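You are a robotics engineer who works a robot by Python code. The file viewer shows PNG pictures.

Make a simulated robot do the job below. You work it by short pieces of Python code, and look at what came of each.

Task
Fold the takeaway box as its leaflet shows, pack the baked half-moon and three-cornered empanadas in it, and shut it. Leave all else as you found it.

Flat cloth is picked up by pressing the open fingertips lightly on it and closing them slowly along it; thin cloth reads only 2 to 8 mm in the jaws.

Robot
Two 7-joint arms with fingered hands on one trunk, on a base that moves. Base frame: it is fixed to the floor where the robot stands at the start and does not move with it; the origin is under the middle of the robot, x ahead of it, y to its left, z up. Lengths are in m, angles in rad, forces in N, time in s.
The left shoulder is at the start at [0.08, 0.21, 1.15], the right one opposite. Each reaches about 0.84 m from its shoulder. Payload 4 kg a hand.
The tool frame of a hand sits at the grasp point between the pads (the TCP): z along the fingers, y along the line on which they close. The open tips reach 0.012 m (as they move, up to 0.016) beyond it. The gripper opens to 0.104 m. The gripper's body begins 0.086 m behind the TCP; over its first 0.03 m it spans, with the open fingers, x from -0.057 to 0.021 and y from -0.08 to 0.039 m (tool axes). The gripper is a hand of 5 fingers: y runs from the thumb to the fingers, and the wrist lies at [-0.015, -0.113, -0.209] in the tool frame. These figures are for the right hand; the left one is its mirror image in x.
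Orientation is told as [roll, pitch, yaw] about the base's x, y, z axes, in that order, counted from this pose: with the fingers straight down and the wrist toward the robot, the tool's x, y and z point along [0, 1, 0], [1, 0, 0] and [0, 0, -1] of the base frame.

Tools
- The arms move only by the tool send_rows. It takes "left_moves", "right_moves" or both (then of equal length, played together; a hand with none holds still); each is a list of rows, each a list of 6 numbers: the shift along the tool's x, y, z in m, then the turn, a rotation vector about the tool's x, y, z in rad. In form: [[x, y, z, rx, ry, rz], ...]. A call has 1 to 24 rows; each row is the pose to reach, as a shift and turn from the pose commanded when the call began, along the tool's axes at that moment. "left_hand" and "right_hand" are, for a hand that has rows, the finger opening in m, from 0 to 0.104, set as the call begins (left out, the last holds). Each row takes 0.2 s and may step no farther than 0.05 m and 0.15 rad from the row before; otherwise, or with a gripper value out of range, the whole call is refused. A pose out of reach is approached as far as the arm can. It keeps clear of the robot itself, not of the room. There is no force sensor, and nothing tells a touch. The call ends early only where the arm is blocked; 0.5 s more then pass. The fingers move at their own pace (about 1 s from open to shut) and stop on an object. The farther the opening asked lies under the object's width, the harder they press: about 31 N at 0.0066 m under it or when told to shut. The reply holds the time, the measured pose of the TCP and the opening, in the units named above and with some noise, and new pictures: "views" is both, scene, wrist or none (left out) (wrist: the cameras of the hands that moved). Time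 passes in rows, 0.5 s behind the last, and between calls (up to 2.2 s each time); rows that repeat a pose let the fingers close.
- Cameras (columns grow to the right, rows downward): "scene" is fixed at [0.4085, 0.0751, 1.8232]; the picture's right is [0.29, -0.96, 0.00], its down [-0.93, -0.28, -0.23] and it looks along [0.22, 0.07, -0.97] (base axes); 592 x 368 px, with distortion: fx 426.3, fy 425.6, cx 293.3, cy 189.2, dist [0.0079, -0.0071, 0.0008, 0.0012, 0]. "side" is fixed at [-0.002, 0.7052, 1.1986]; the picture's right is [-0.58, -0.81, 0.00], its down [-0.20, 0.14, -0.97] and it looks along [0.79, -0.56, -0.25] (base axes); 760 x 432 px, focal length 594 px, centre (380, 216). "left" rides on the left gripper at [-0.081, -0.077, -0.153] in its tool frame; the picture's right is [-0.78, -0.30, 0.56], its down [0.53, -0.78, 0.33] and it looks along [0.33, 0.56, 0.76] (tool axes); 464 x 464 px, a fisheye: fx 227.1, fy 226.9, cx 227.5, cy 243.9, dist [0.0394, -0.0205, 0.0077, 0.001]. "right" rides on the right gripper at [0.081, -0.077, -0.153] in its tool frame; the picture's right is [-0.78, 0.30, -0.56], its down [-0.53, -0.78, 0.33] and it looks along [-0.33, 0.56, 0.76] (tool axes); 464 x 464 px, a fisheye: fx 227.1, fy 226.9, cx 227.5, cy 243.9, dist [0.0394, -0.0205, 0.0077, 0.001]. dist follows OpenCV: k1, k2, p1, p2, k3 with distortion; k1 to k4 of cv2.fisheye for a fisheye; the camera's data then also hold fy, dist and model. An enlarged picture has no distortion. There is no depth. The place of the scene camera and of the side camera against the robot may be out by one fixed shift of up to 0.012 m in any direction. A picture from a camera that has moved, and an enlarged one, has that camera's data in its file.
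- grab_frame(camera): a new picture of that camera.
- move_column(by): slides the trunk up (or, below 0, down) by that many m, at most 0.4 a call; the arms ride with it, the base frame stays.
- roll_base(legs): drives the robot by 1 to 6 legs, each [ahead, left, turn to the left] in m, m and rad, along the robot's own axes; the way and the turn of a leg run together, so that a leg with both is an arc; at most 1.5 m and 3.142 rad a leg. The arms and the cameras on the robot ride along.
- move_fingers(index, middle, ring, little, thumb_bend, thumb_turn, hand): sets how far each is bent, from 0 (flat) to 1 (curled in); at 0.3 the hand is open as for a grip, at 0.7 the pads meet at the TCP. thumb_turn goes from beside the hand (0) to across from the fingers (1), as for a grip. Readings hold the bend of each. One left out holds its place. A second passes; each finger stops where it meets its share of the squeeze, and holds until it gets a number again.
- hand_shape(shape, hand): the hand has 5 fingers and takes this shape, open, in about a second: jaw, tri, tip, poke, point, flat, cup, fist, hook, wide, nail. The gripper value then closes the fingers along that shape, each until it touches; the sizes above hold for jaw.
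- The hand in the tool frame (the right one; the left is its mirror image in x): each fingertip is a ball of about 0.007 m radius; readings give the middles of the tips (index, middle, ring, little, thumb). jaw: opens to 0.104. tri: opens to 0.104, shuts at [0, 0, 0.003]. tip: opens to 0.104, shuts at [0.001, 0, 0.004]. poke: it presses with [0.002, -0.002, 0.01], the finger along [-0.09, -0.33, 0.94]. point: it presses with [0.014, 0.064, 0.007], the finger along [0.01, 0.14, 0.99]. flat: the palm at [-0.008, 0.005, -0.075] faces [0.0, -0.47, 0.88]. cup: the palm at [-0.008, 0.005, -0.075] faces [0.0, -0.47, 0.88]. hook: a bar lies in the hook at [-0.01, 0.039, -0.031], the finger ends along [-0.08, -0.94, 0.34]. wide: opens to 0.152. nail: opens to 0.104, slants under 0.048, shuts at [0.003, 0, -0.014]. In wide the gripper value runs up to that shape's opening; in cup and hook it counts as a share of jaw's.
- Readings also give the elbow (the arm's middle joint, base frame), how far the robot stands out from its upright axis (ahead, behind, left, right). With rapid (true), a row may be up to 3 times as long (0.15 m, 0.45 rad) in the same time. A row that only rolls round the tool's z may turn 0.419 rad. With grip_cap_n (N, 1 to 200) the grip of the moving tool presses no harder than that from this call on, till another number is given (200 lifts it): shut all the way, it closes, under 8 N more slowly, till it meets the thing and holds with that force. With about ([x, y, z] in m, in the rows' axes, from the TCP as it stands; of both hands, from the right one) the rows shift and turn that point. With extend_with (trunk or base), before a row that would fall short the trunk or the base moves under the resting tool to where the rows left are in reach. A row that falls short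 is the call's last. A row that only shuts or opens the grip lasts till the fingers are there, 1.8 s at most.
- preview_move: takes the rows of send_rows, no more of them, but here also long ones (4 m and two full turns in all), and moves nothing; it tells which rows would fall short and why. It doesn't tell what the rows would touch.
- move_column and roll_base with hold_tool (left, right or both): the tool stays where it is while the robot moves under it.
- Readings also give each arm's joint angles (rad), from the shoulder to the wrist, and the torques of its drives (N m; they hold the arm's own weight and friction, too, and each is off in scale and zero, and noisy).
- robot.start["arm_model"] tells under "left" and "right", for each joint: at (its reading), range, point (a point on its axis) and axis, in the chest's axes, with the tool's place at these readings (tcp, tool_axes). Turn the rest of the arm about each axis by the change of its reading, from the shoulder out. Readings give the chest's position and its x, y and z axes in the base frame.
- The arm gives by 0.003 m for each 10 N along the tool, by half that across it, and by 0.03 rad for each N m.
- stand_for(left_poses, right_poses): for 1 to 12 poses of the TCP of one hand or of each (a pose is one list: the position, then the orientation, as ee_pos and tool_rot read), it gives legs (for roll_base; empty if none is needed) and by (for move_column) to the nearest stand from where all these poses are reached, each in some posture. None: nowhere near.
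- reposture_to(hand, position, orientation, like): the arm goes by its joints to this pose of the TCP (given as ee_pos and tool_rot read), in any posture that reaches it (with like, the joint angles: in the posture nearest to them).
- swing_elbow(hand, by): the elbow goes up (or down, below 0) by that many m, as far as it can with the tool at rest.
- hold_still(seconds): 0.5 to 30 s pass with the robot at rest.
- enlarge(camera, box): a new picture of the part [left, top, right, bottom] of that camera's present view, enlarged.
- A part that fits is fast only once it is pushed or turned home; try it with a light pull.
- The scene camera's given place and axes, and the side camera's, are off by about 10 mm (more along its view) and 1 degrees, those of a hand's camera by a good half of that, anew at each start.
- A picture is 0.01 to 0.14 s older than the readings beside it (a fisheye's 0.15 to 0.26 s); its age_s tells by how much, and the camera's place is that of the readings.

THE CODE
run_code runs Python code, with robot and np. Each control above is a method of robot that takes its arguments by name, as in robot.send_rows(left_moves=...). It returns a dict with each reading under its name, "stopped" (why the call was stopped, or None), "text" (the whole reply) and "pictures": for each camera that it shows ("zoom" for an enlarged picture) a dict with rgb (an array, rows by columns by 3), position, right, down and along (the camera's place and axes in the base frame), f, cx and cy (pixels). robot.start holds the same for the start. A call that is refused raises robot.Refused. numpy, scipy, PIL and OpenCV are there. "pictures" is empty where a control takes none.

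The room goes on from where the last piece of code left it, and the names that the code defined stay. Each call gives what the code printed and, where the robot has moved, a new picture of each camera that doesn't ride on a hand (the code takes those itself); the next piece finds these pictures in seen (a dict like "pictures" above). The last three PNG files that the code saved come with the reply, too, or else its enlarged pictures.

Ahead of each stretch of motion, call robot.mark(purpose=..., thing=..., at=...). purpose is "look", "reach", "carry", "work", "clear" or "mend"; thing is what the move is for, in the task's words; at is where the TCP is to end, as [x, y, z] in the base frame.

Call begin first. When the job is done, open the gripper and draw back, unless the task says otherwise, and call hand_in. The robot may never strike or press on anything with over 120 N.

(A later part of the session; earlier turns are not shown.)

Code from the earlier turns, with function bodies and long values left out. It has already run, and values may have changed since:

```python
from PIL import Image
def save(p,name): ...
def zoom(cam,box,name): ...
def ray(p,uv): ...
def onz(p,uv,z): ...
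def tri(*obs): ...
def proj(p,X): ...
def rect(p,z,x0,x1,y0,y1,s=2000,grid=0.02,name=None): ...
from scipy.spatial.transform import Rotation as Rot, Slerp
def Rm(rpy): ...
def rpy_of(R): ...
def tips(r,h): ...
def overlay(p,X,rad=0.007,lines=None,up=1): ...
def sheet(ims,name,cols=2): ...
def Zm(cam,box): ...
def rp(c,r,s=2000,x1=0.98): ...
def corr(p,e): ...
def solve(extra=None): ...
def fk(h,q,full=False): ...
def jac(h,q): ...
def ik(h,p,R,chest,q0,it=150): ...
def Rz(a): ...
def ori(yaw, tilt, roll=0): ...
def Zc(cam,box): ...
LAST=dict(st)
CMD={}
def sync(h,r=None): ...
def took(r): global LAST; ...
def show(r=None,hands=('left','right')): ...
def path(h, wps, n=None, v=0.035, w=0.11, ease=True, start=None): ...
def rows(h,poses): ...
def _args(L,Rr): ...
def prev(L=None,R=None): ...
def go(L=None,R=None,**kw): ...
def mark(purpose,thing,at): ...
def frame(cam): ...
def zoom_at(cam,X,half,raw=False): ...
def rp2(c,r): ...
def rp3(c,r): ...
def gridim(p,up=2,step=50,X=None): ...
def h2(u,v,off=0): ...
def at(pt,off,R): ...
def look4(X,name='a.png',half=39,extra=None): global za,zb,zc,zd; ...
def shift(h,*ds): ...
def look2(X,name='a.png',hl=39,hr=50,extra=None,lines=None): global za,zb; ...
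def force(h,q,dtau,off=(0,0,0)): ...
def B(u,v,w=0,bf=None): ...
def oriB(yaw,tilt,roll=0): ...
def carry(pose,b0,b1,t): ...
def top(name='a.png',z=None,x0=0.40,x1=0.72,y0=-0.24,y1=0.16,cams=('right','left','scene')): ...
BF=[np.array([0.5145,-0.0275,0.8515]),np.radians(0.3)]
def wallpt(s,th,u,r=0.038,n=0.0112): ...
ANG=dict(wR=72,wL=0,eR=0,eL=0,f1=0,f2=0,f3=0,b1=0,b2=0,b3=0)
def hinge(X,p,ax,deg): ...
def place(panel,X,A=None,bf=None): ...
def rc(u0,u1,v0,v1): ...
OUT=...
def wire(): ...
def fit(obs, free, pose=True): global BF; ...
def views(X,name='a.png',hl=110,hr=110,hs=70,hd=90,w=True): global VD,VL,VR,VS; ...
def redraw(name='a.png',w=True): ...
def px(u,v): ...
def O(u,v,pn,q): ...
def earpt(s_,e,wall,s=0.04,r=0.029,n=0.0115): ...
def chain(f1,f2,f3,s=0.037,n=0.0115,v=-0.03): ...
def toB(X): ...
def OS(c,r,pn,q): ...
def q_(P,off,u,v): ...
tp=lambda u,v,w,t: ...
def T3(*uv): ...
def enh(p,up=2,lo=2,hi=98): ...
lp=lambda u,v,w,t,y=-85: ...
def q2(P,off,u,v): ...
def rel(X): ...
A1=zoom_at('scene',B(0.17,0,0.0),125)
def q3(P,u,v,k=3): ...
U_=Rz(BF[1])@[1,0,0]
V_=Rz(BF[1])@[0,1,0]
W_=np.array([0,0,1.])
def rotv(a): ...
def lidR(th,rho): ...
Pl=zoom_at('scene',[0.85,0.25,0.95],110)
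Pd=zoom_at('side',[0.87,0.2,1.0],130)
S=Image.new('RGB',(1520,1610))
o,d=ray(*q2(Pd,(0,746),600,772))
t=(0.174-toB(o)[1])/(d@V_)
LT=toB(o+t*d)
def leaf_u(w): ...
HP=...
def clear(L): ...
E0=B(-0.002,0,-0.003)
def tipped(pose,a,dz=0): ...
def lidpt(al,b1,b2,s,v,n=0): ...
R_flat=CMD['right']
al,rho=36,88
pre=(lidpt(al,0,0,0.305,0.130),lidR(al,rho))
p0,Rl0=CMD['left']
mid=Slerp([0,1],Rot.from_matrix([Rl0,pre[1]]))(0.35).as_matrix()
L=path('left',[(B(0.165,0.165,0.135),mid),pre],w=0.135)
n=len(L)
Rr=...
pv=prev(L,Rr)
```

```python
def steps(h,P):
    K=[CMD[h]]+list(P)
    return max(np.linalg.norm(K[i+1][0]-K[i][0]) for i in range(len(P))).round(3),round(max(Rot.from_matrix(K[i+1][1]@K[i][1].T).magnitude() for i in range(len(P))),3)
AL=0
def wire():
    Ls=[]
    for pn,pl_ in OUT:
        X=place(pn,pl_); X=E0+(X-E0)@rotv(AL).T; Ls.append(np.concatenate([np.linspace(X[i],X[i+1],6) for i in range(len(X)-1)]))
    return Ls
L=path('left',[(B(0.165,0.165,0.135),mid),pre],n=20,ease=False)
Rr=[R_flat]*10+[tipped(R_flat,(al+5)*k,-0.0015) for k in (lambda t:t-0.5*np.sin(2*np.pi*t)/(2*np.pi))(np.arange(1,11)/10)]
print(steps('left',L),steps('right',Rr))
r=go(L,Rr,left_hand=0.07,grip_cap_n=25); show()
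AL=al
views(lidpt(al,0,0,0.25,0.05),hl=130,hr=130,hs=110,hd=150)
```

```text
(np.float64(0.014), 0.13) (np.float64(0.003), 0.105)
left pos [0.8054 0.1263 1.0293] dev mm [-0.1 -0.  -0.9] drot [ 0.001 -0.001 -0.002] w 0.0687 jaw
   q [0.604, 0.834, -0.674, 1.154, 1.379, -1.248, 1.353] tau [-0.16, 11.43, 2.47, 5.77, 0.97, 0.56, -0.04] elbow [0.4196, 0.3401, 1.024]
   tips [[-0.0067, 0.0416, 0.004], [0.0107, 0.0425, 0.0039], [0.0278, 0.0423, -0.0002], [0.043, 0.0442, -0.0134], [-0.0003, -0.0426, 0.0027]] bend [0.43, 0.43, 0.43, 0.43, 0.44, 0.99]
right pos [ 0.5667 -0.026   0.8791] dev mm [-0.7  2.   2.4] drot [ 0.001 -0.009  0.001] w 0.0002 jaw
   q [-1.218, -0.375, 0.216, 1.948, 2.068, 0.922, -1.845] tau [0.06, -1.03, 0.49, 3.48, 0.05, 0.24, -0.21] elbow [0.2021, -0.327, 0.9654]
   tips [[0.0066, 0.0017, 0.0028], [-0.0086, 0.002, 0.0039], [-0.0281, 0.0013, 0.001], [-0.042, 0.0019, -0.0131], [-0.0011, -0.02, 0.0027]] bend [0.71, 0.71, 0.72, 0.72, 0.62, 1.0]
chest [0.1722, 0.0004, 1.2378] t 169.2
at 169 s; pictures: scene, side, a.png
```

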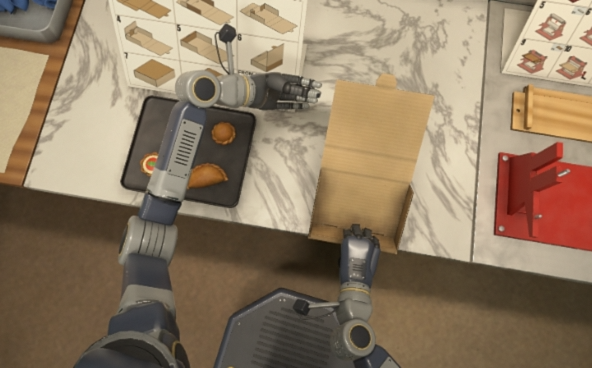

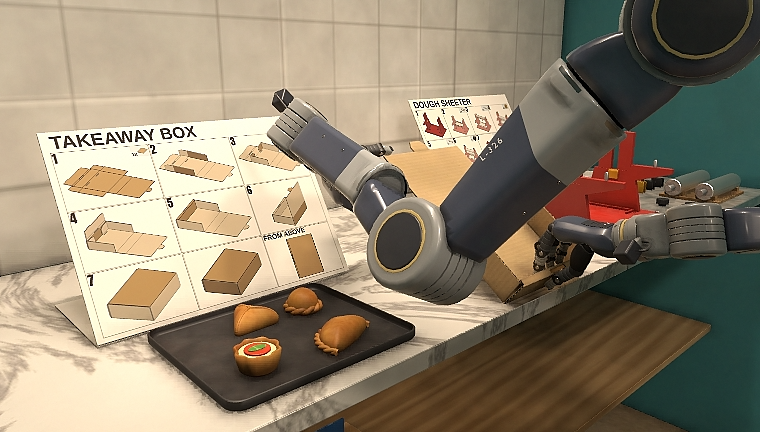

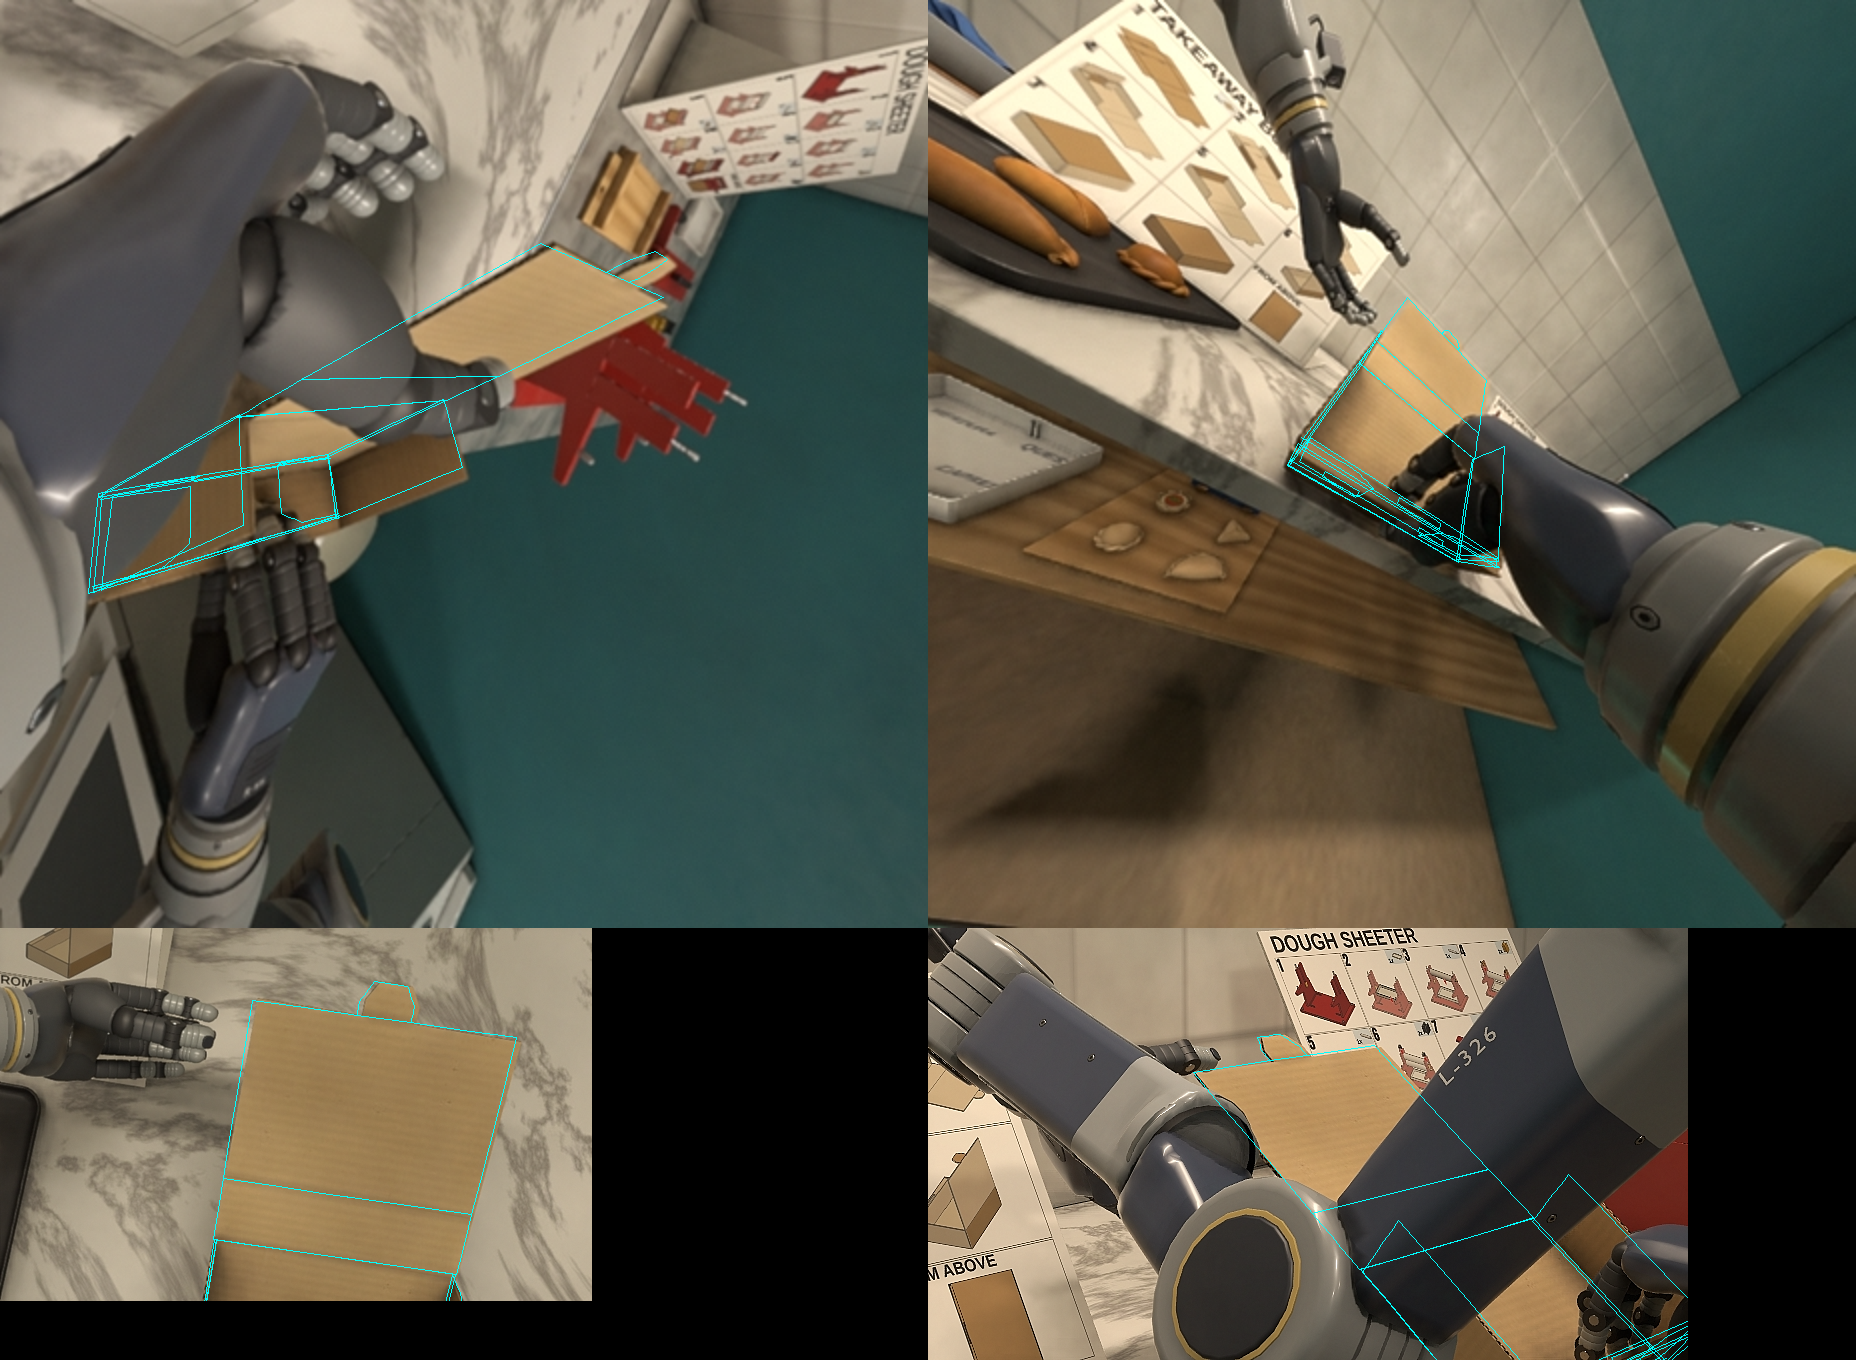

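```python
SP,VP=0.307,0.053
gr=(lidpt(36,0,0,SP,VP),lidR(36,rho))
L=path('left',[gr],n=4)
mark('reach','takeaway box: lid',gr[0])
r=go(L,None,left_hand=0.035)
r=go([gr],None,left_hand=0.0,grip_cap_n=25); show()
es=lambda n,k=0.5:(lambda t:t-k*np.sin(2*np.pi*t)/(2*np.pi))(np.arange(1,n+1)/n)
L=[];Rr=[]
for k in es(11):
    a=36*(1-min(1,k/0.85)); th=36+64*k
    b1=min(90,th-a); b2=th-a-b1
    L.append((lidpt(a,b1,b2,SP,VP),lidR(th,rho))); Rr.append(tipped(R_flat,a*43/36-2,-0.0015))
for k in es(6):
    th=100-36*k; b2=max(0,th-90); b1=th-b2
    L.append((lidpt(0,b1,b2,SP,VP),lidR(th,rho))); Rr.append(tipped(R_flat,-2*(1-k),-0.0015*(1-k)))
print(steps('left',L),steps('right',Rr)); pv=prev(L,Rr)
if LAST['left_width']<0.006 and 'every row' in pv['text']:
    mark('work','takeaway box: back wall and lid up',L[-1][0])
    r=go(L,Rr); show(); AL=0; ANG.update(b1=64,b2=0)
views(lidpt(0,64,0,0.22,0.03),hl=130,hr=130,hs=110,hd=150)
```

```text
left pos [0.8179 0.0519 1.0309] dev mm [-0.1  1.6 -0.4] drot [-0.002  0.     0.002] w 0.0 jaw
   q [0.457, 0.848, -0.717, 1.154, 1.323, -1.11, 1.477] tau [-0.78, 11.86, 2.36, 5.42, 0.93, 0.68, -0.05] elbow [0.437, 0.3177, 1.0288]
   tips [[-0.0053, 0.0073, 0.004], [0.0111, 0.0069, 0.0047], [0.0276, 0.0062, 0.0], [0.0425, 0.0051, -0.012], [-0.0001, -0.0075, 0.0046]] bend [0.7, 0.7, 0.7, 0.71, 0.7, 1.0]
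right pos [ 0.5666 -0.0259  0.8792] dev mm [-0.8  2.1  2.5] drot [ 0.002 -0.01   0.004] w 0.0001 jaw
   q [-1.218, -0.374, 0.216, 1.948, 2.066, 0.922, -1.845] tau [0.3, -1.32, 0.6, 3.39, -0.06, 0.28, -0.13] elbow [0.2021, -0.327, 0.9654]
   tips [[0.0066, 0.0008, 0.0039], [-0.0103, 0.0019, 0.0031], [-0.0281, 0.0013, 0.001], [-0.042, 0.0019, -0.0131], [-0.0011, -0.02, 0.0027]] bend [0.71, 0.71, 0.72, 0.72, 0.62, 1.0]
chest [0.172, 0.0002, 1.238] t 172.2
(np.float64(0.024), 0.152) (np.float64(0.004), 0.12)
every row is in reach
left fingertips at the last pose, as now bent (base frame): [[0.795, 0.043, 1.002], [0.785, 0.043, 0.985], [0.778, 0.046, 0.972], [0.769, 0.058, 0.959], [0.78, 0.042, 1.002]]
right fingertips at the last pose, as now bent (base frame): [[0.589, -0.018, 0.874], [0.592, -0.033, 0.873], [0.594, -0.051, 0.878], [0.598, -0.065, 0.889], [0.569, -0.027, 0.877]]
Traceback (most recent call last):
  File "code105", line 20, in <module>
    r=go(L,Rr); show(); AL=0; ANG.update(b1=64,b2=0)
  File "code14", line 40, in go
    r=robot.send_rows(**_args(L,R),**kw)
Refused: row 6 steps farther than a row can; nothing moved
at 172 s; pictures: scene, side
```

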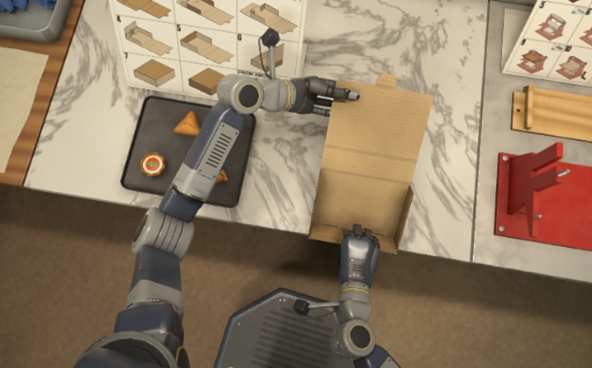

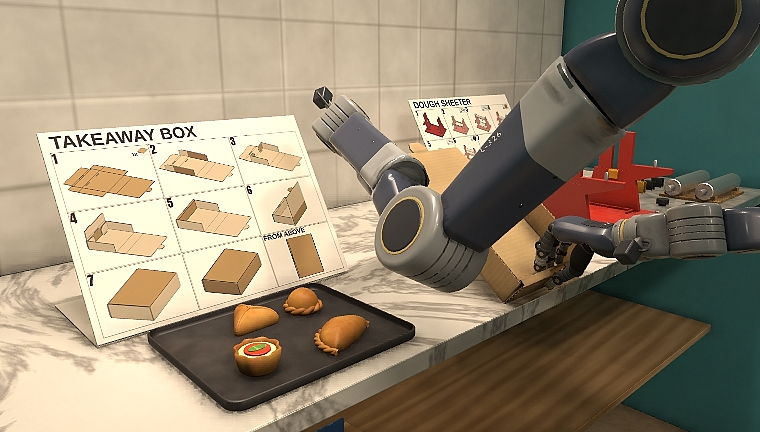

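```python
L=[];Rr=[]
for k in es(12,0.4):
    a=36*(1-min(1,k/0.85)); th=36+64*k
    b1=min(90,th-a); b2=th-a-b1
    L.append((lidpt(a,b1,b2,SP,VP),lidR(th,rho))); Rr.append(tipped(R_flat,a*43/36-2,-0.0015))
for k in es(7,0.4):
    th=100-36*k; b2=max(0,th-90); b1=th-b2
    L.append((lidpt(0,b1,b2,SP,VP),lidR(th,rho))); Rr.append(tipped(R_flat,-2*(1-k),-0.0015*(1-k)))
print(steps('left',L),steps('right',Rr))
r=go(L,Rr); show(); AL=0; ANG.update(b1=64,b2=0)
views(lidpt(0,64,0,0.22,0.03),hl=130,hr=130,hs=110,hd=150)
```

```text
(np.float64(0.021), 0.129) (np.float64(0.003), 0.102)
left pos [0.788  0.0487 0.9987] dev mm [ 2.7  3.  -0.1] drot [-0.003 -0.008  0.001] w 0.0 jaw
   q [0.567, 0.548, -0.764, 1.335, 1.34, -0.792, 0.909] tau [-0.78, 8.46, 0.92, 6.92, 0.95, 0.4, 0.03] elbow [0.3607, 0.2989, 0.9744]
   tips [[-0.0029, 0.0063, 0.0031], [0.0123, 0.0049, 0.0045], [0.0271, 0.005, -0.0006], [0.0421, 0.0042, -0.0121], [0.0008, -0.0058, 0.0026]] bend [0.71, 0.7, 0.71, 0.71, 0.7, 1.0]
right pos [ 0.5885 -0.0237  0.8783] dev mm [-0.6  1.2  0.8] drot [-0.003 -0.001  0.002] w 0.0001 jaw
   q [-1.002, 0.236, 0.51, 1.855, 2.862, 1.552, -2.88] tau [0.46, 5.64, -0.09, 4.7, -0.4, -0.73, -0.15] elbow [0.271, -0.1569, 0.9419]
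   tips [[0.006, 0.0004, 0.0028], [-0.0113, 0.0006, 0.003], [-0.0265, 0.0005, -0.0006], [-0.042, 0.0019, -0.0131], [-0.0021, -0.021, 0.0039]] bend [0.71, 0.71, 0.72, 0.72, 0.62, 1.0]
chest [0.1727, 0.0006, 1.2383] t 176.7
at 177 s; pictures: scene, side, a.png
```

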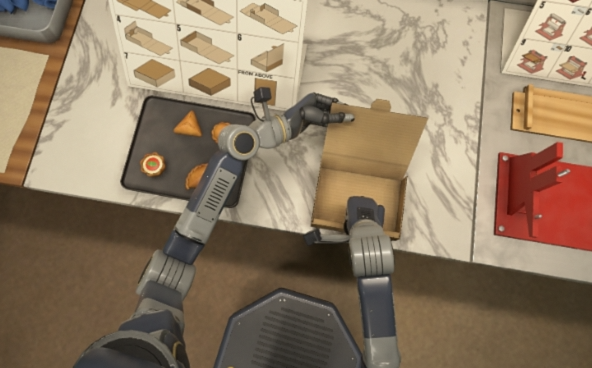

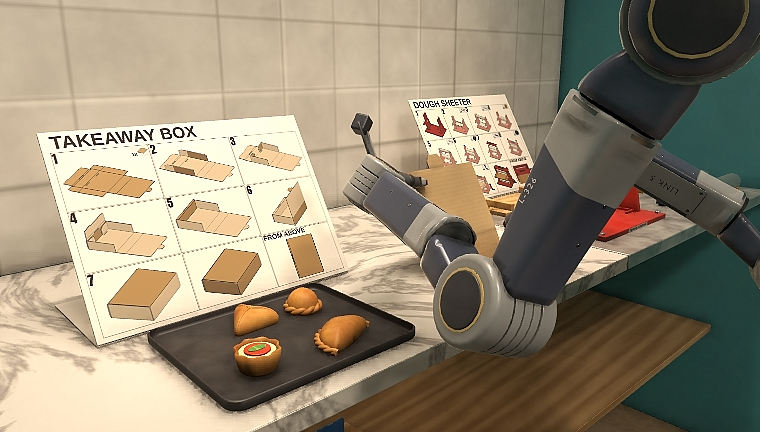

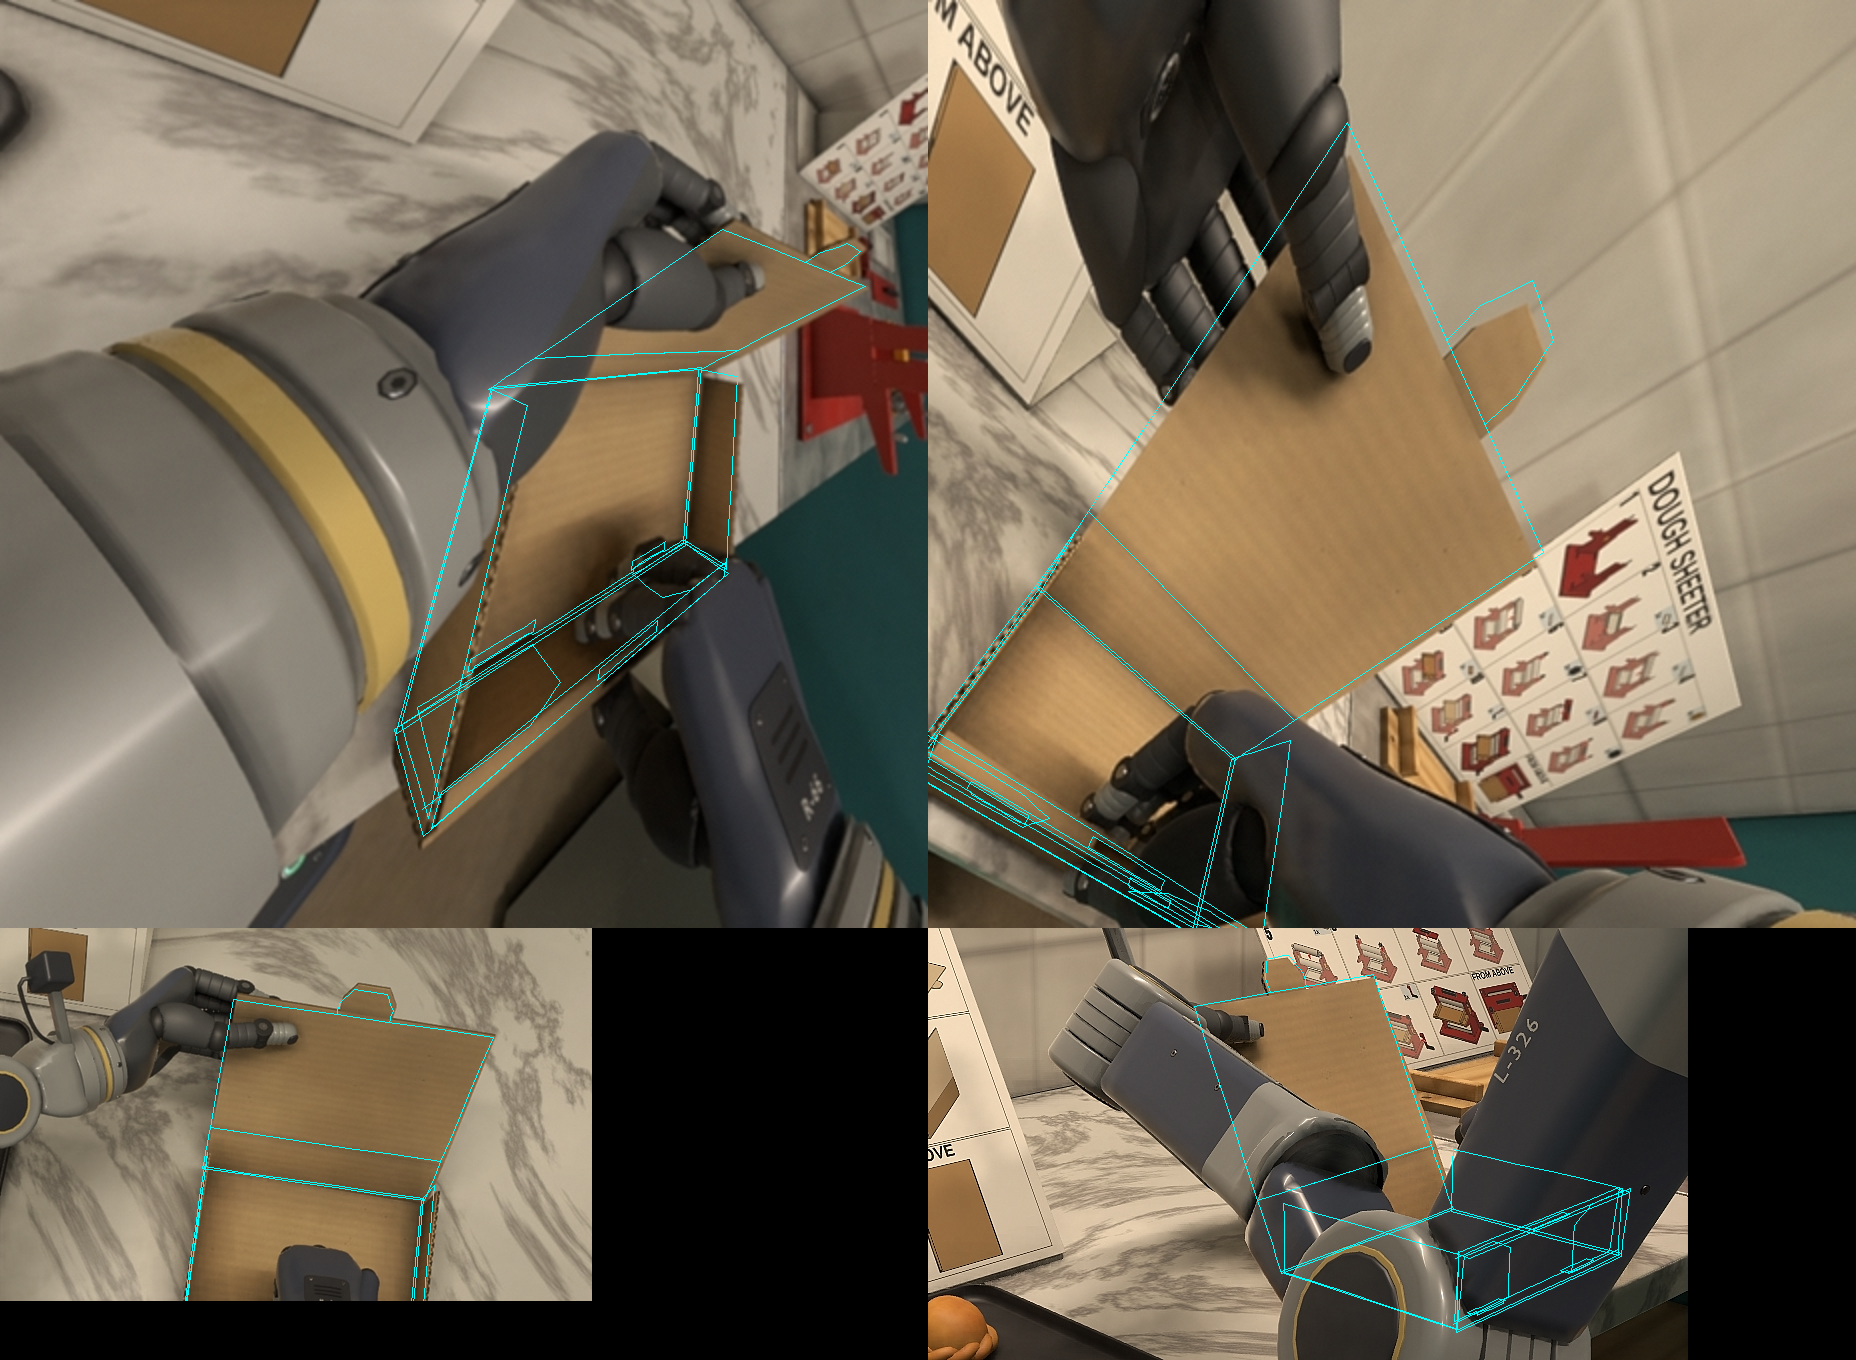

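```python
FO=np.array([-0.0025,0.042,0.004])
C0=lidpt(0,63,0,0.331,0.0); print(toB(C0))
p,R=CMD['right']; Rs=oriB(0,0)
over=at(C0+0.022*U_+0.040*W_,FO,Rs)
Rr=[(p,R)]+path('right',[(p+0.05*W_-0.002*U_,oriB(0,-6)),(B(0.085,0.006,0.175),oriB(0,-3)),over],n=9)
print(steps('right',Rr),[toB(q+R_@FO).round(3).tolist() for q,R_ in Rr]); pv=prev(None,Rr)
if 'every row' in pv['text']:
    mark('reach',"takeaway box: lid's tongue",over[0])
    r=go(None,Rr,right_hand=0.07); show()
views(C0,hl=50,hr=70,hs=110,hd=45)
```

```text
[ 0.2275 -0.      0.1673]
(np.float64(0.046), 0.018) [[0.051, 0.009, 0.017], [0.049, 0.008, 0.043], [0.049, 0.008, 0.071], [0.061, 0.008, 0.104], [0.09, 0.006, 0.14], [0.125, 0.004, 0.168], [0.159, 0.002, 0.185], [0.193, 0.001, 0.198], [0.223, 0.001, 0.205], [0.25, -0.0, 0.207]]
right hand would fall short: row 9, 10 (row 9: joint 5, 7 at its end (1 is at the shoulder); short by 0.011 m and 0.017 rad; another posture of the arm reaches the last pose; with extend_with the robot looks for a place from which the rows are in reach)
right fingertips at the last pose, as now bent (base frame): [[0.785, 0.002, 1.06], [0.788, -0.014, 1.06], [0.789, -0.03, 1.063], [0.793, -0.045, 1.075], [0.765, -0.009, 1.059]]
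at 177 s; pictures: scene, side, a.png
```

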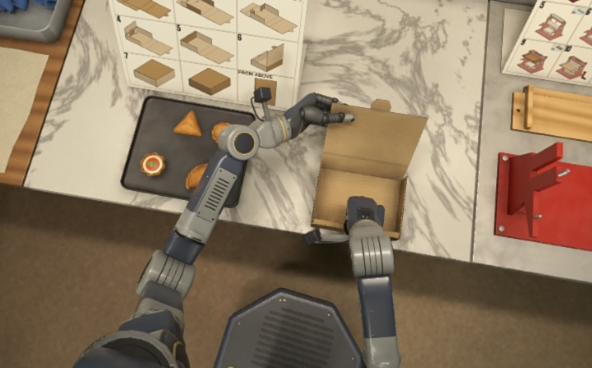

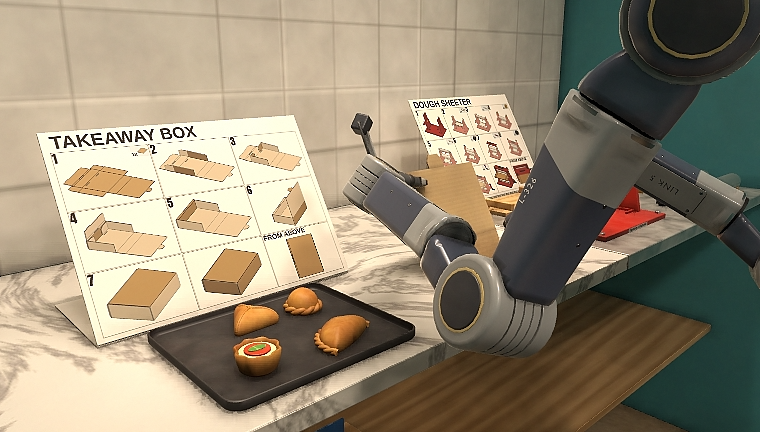

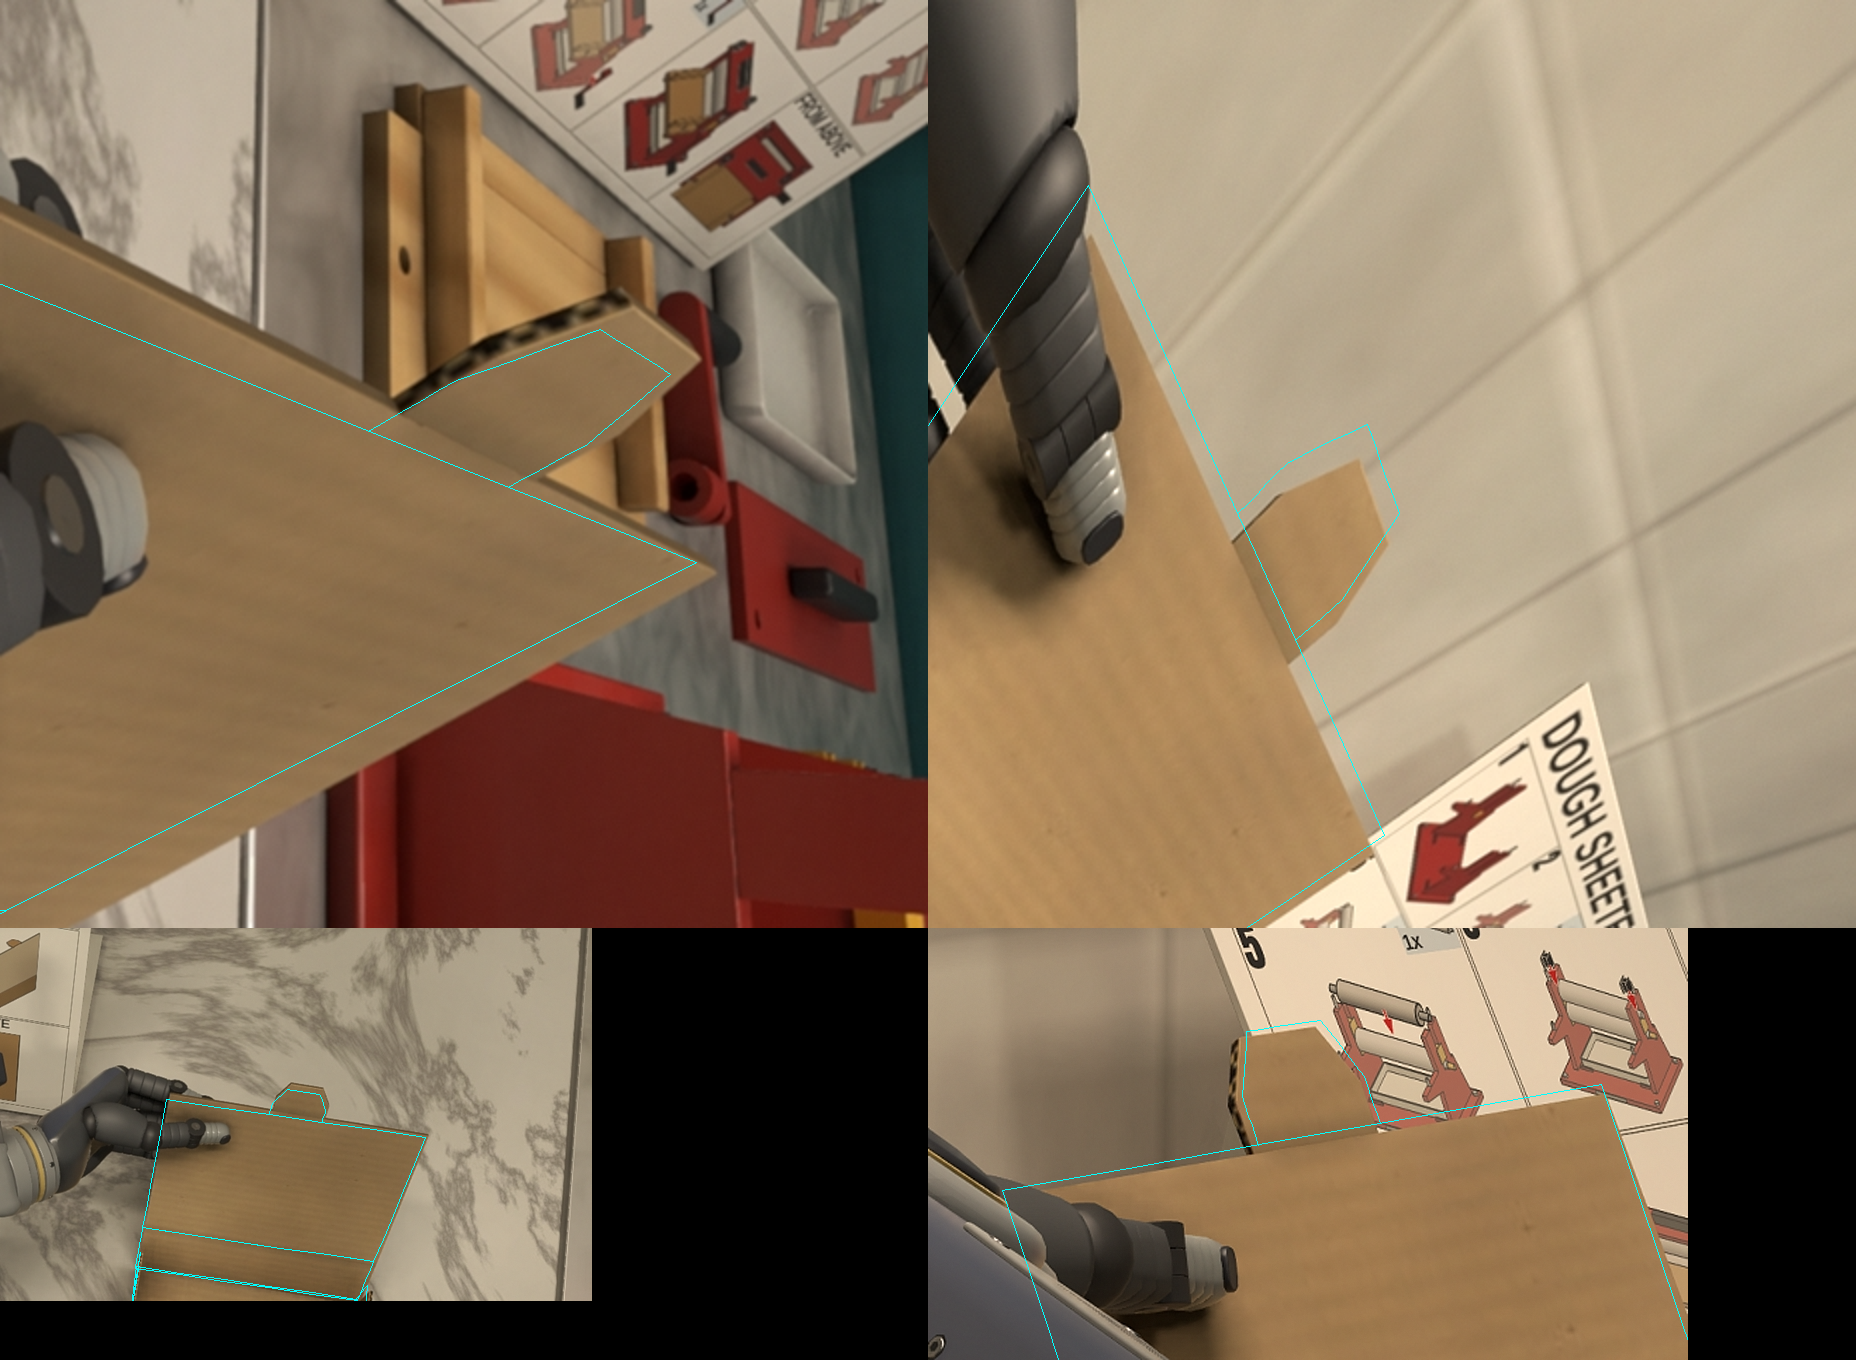

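```python
for nm,uv in {'tongue root L':[(408,418),(1234,543),(1253,1153)],'tongue root R':[(535,480),(1289,664),(1377,1133)],'tip L':[(630,307),(1359,460),(1243,1036)],'tip R':[(700,358),(1387,545),(1315,1027)],'lid R':[(715,573),(1368,841),(1601,1095)]}.items():
    X=T3(*uv); print(nm,toB(X[0]).round(4),np.round(X[1],4))
def sweep(C,Rs,th=62,end=128,rad=0.019):
    return [at(C+rad*(np.cos(np.radians(th+ps))*U_+np.sin(np.radians(th+ps))*W_),FO,Rs) for ps in np.linspace(-20,end,7)]
for y,t,ro in ((0,10,0),(0,18,0),(10,5,0),(-10,5,0),(0,5,-15),(0,5,15),(20,0,0)):
    Rs=oriB(y,t,ro); over=at(C0+0.024*U_+0.040*W_,FO,Rs)
    Rr=[(p,R)]+path('right',[(p+0.05*W_-0.002*U_,oriB(0,-6)),(B(0.085,0.006,0.175),oriB(y/2,t/2,ro/2)),over],n=10)
    q=robot.preview_move(**_args(None,Rr+sweep(C0,Rs))); print((y,t,ro),q['text'][:150].split('\n')[0])
```

```text
tongue root L [0.2273 0.0137 0.168 ] [0.0033 0.0012 0.0027]
tongue root R [ 0.2263 -0.0258  0.1678] [0.003  0.0012 0.0025]
tip L [0.2394 0.0051 0.1907] [0.0025 0.0012 0.0018]
tip R [ 0.2387 -0.0184  0.1906] [0.0031 0.0016 0.0022]
lid R [ 0.2223 -0.0974  0.1684] [0.0037 0.0025 0.0012]
(0, 10, 0) every row is in reach
(0, 18, 0) every row is in reach
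(10, 5, 0) right hand would fall short: row 6, 7, 8, 9, 10, 11, 12, 13, 14, 15, 16, 17, 18 (row 6: joint 5, 7 at its end (1 is at the shoulder); short by 0.022 m
(-10, 5, 0) every row is in reach
(0, 5, -15) every row is in reach
(0, 5, 15) right hand would fall short: row 6, 7, 8, 9, 10, 11, 12, 13, 14, 15, 16, 17, 18 (row 6: joint 5, 7 at its end (1 is at the shoulder); short by 0.011 m
(20, 0, 0) right hand would fall short: row 5, 6, 7, 8, 9, 10, 11, 12, 13, 14, 15, 16, 17, 18 (row 5: joint 5, 7 at its end (1 is at the shoulder); short by 0.01
at 177 s; pictures: scene, side
```

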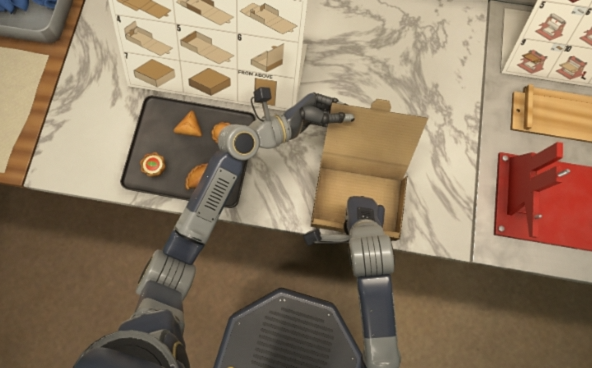

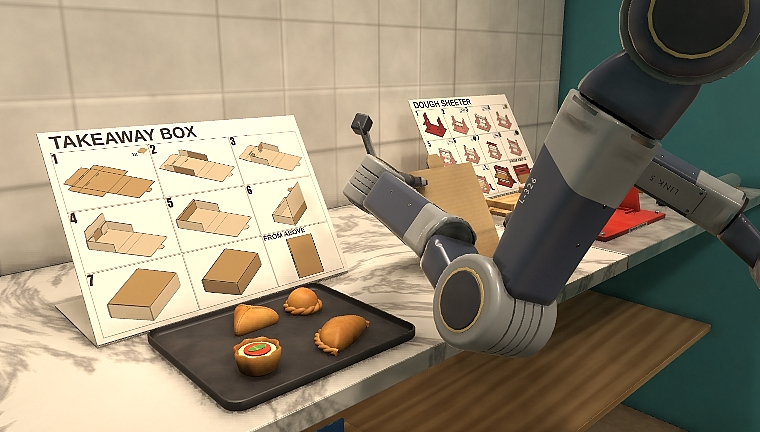

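```python
C0=B(0.2285,-0.005,0.167)
Rs=oriB(-2,10); over=at(C0+0.027*U_+0.040*W_,FO,Rs)
Rr=[(p,R)]+path('right',[(p+0.05*W_-0.002*U_,oriB(0,-5)),(B(0.085,0.004,0.175),oriB(-1,5)),over],n=10)
print(steps('right',Rr)); pv=prev(None,Rr)
if 'every row' in pv['text']:
    mark('reach',"takeaway box: lid's tongue",over[0])
    r=go(None,Rr,right_hand=0.07); show()
views(C0,hl=50,hr=60,hs=130,hd=45,w=False)
A2=zoom_at('left',B(0.01,0.0,0.02),70);A3=zoom_at('right',B(0.01,0.0,0.03),80);A1=zoom_at('scene',B(0.05,0,0.03),65)
S=Image.new('RGB',(1856,1674));S.paste(overlay(A2,None,up=2),(0,0));S.paste(overlay(A3,None,up=2),(928,0));S.paste(overlay(A1,None,lines=wire(),up=2),(0,928));S.save('b.png')
```

```text
(np.float64(0.043), 0.055)
every row is in reach
right fingertips at the last pose, as now bent (base frame): [[0.792, 0.0, 1.053], [0.795, -0.017, 1.053], [0.795, -0.033, 1.056], [0.796, -0.048, 1.068], [0.772, -0.011, 1.048]]
left pos [0.7856 0.0475 0.9985] dev mm [ 0.3  1.8 -0.3] drot [-0.002 -0.002  0.006] w 0.0 jaw
   q [0.569, 0.545, -0.768, 1.342, 1.33, -0.794, 0.923] tau [-0.42, 9.4, 1.65, 6.26, 0.8, 0.88, -0.12] elbow [0.3628, 0.2996, 0.9749]
   tips [[-0.0052, 0.0081, 0.0036], [0.0129, 0.0045, 0.0033], [0.0272, 0.0015, -0.0016], [0.0419, 0.0018, -0.0128], [-0.0015, -0.0048, 0.0026]] bend [0.7, 0.71, 0.72, 0.72, 0.7, 1.0]
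right pos [ 0.792  -0.0058  1.0567] dev mm [-0.4  2.1  1.6] drot [-0.001 -0.002  0.001] w 0.069 jaw
   q [-0.539, 0.887, 0.201, 1.421, 2.808, 1.471, -3.012] tau [-0.29, 12.42, -0.72, 5.0, -0.24, -0.95, -0.08] elbow [0.4365, -0.0902, 1.0334]
   tips [[0.0055, 0.042, 0.0034], [-0.0102, 0.0424, 0.0045], [-0.0276, 0.0433, -0.0004], [-0.0433, 0.0429, -0.0133], [-0.0002, -0.0426, 0.003]] bend [0.43, 0.43, 0.43, 0.43, 0.44, 0.99]
chest [0.1743, 0.0004, 1.2391] t 180.5
at 181 s; pictures: scene, side, a.png, b.png
```

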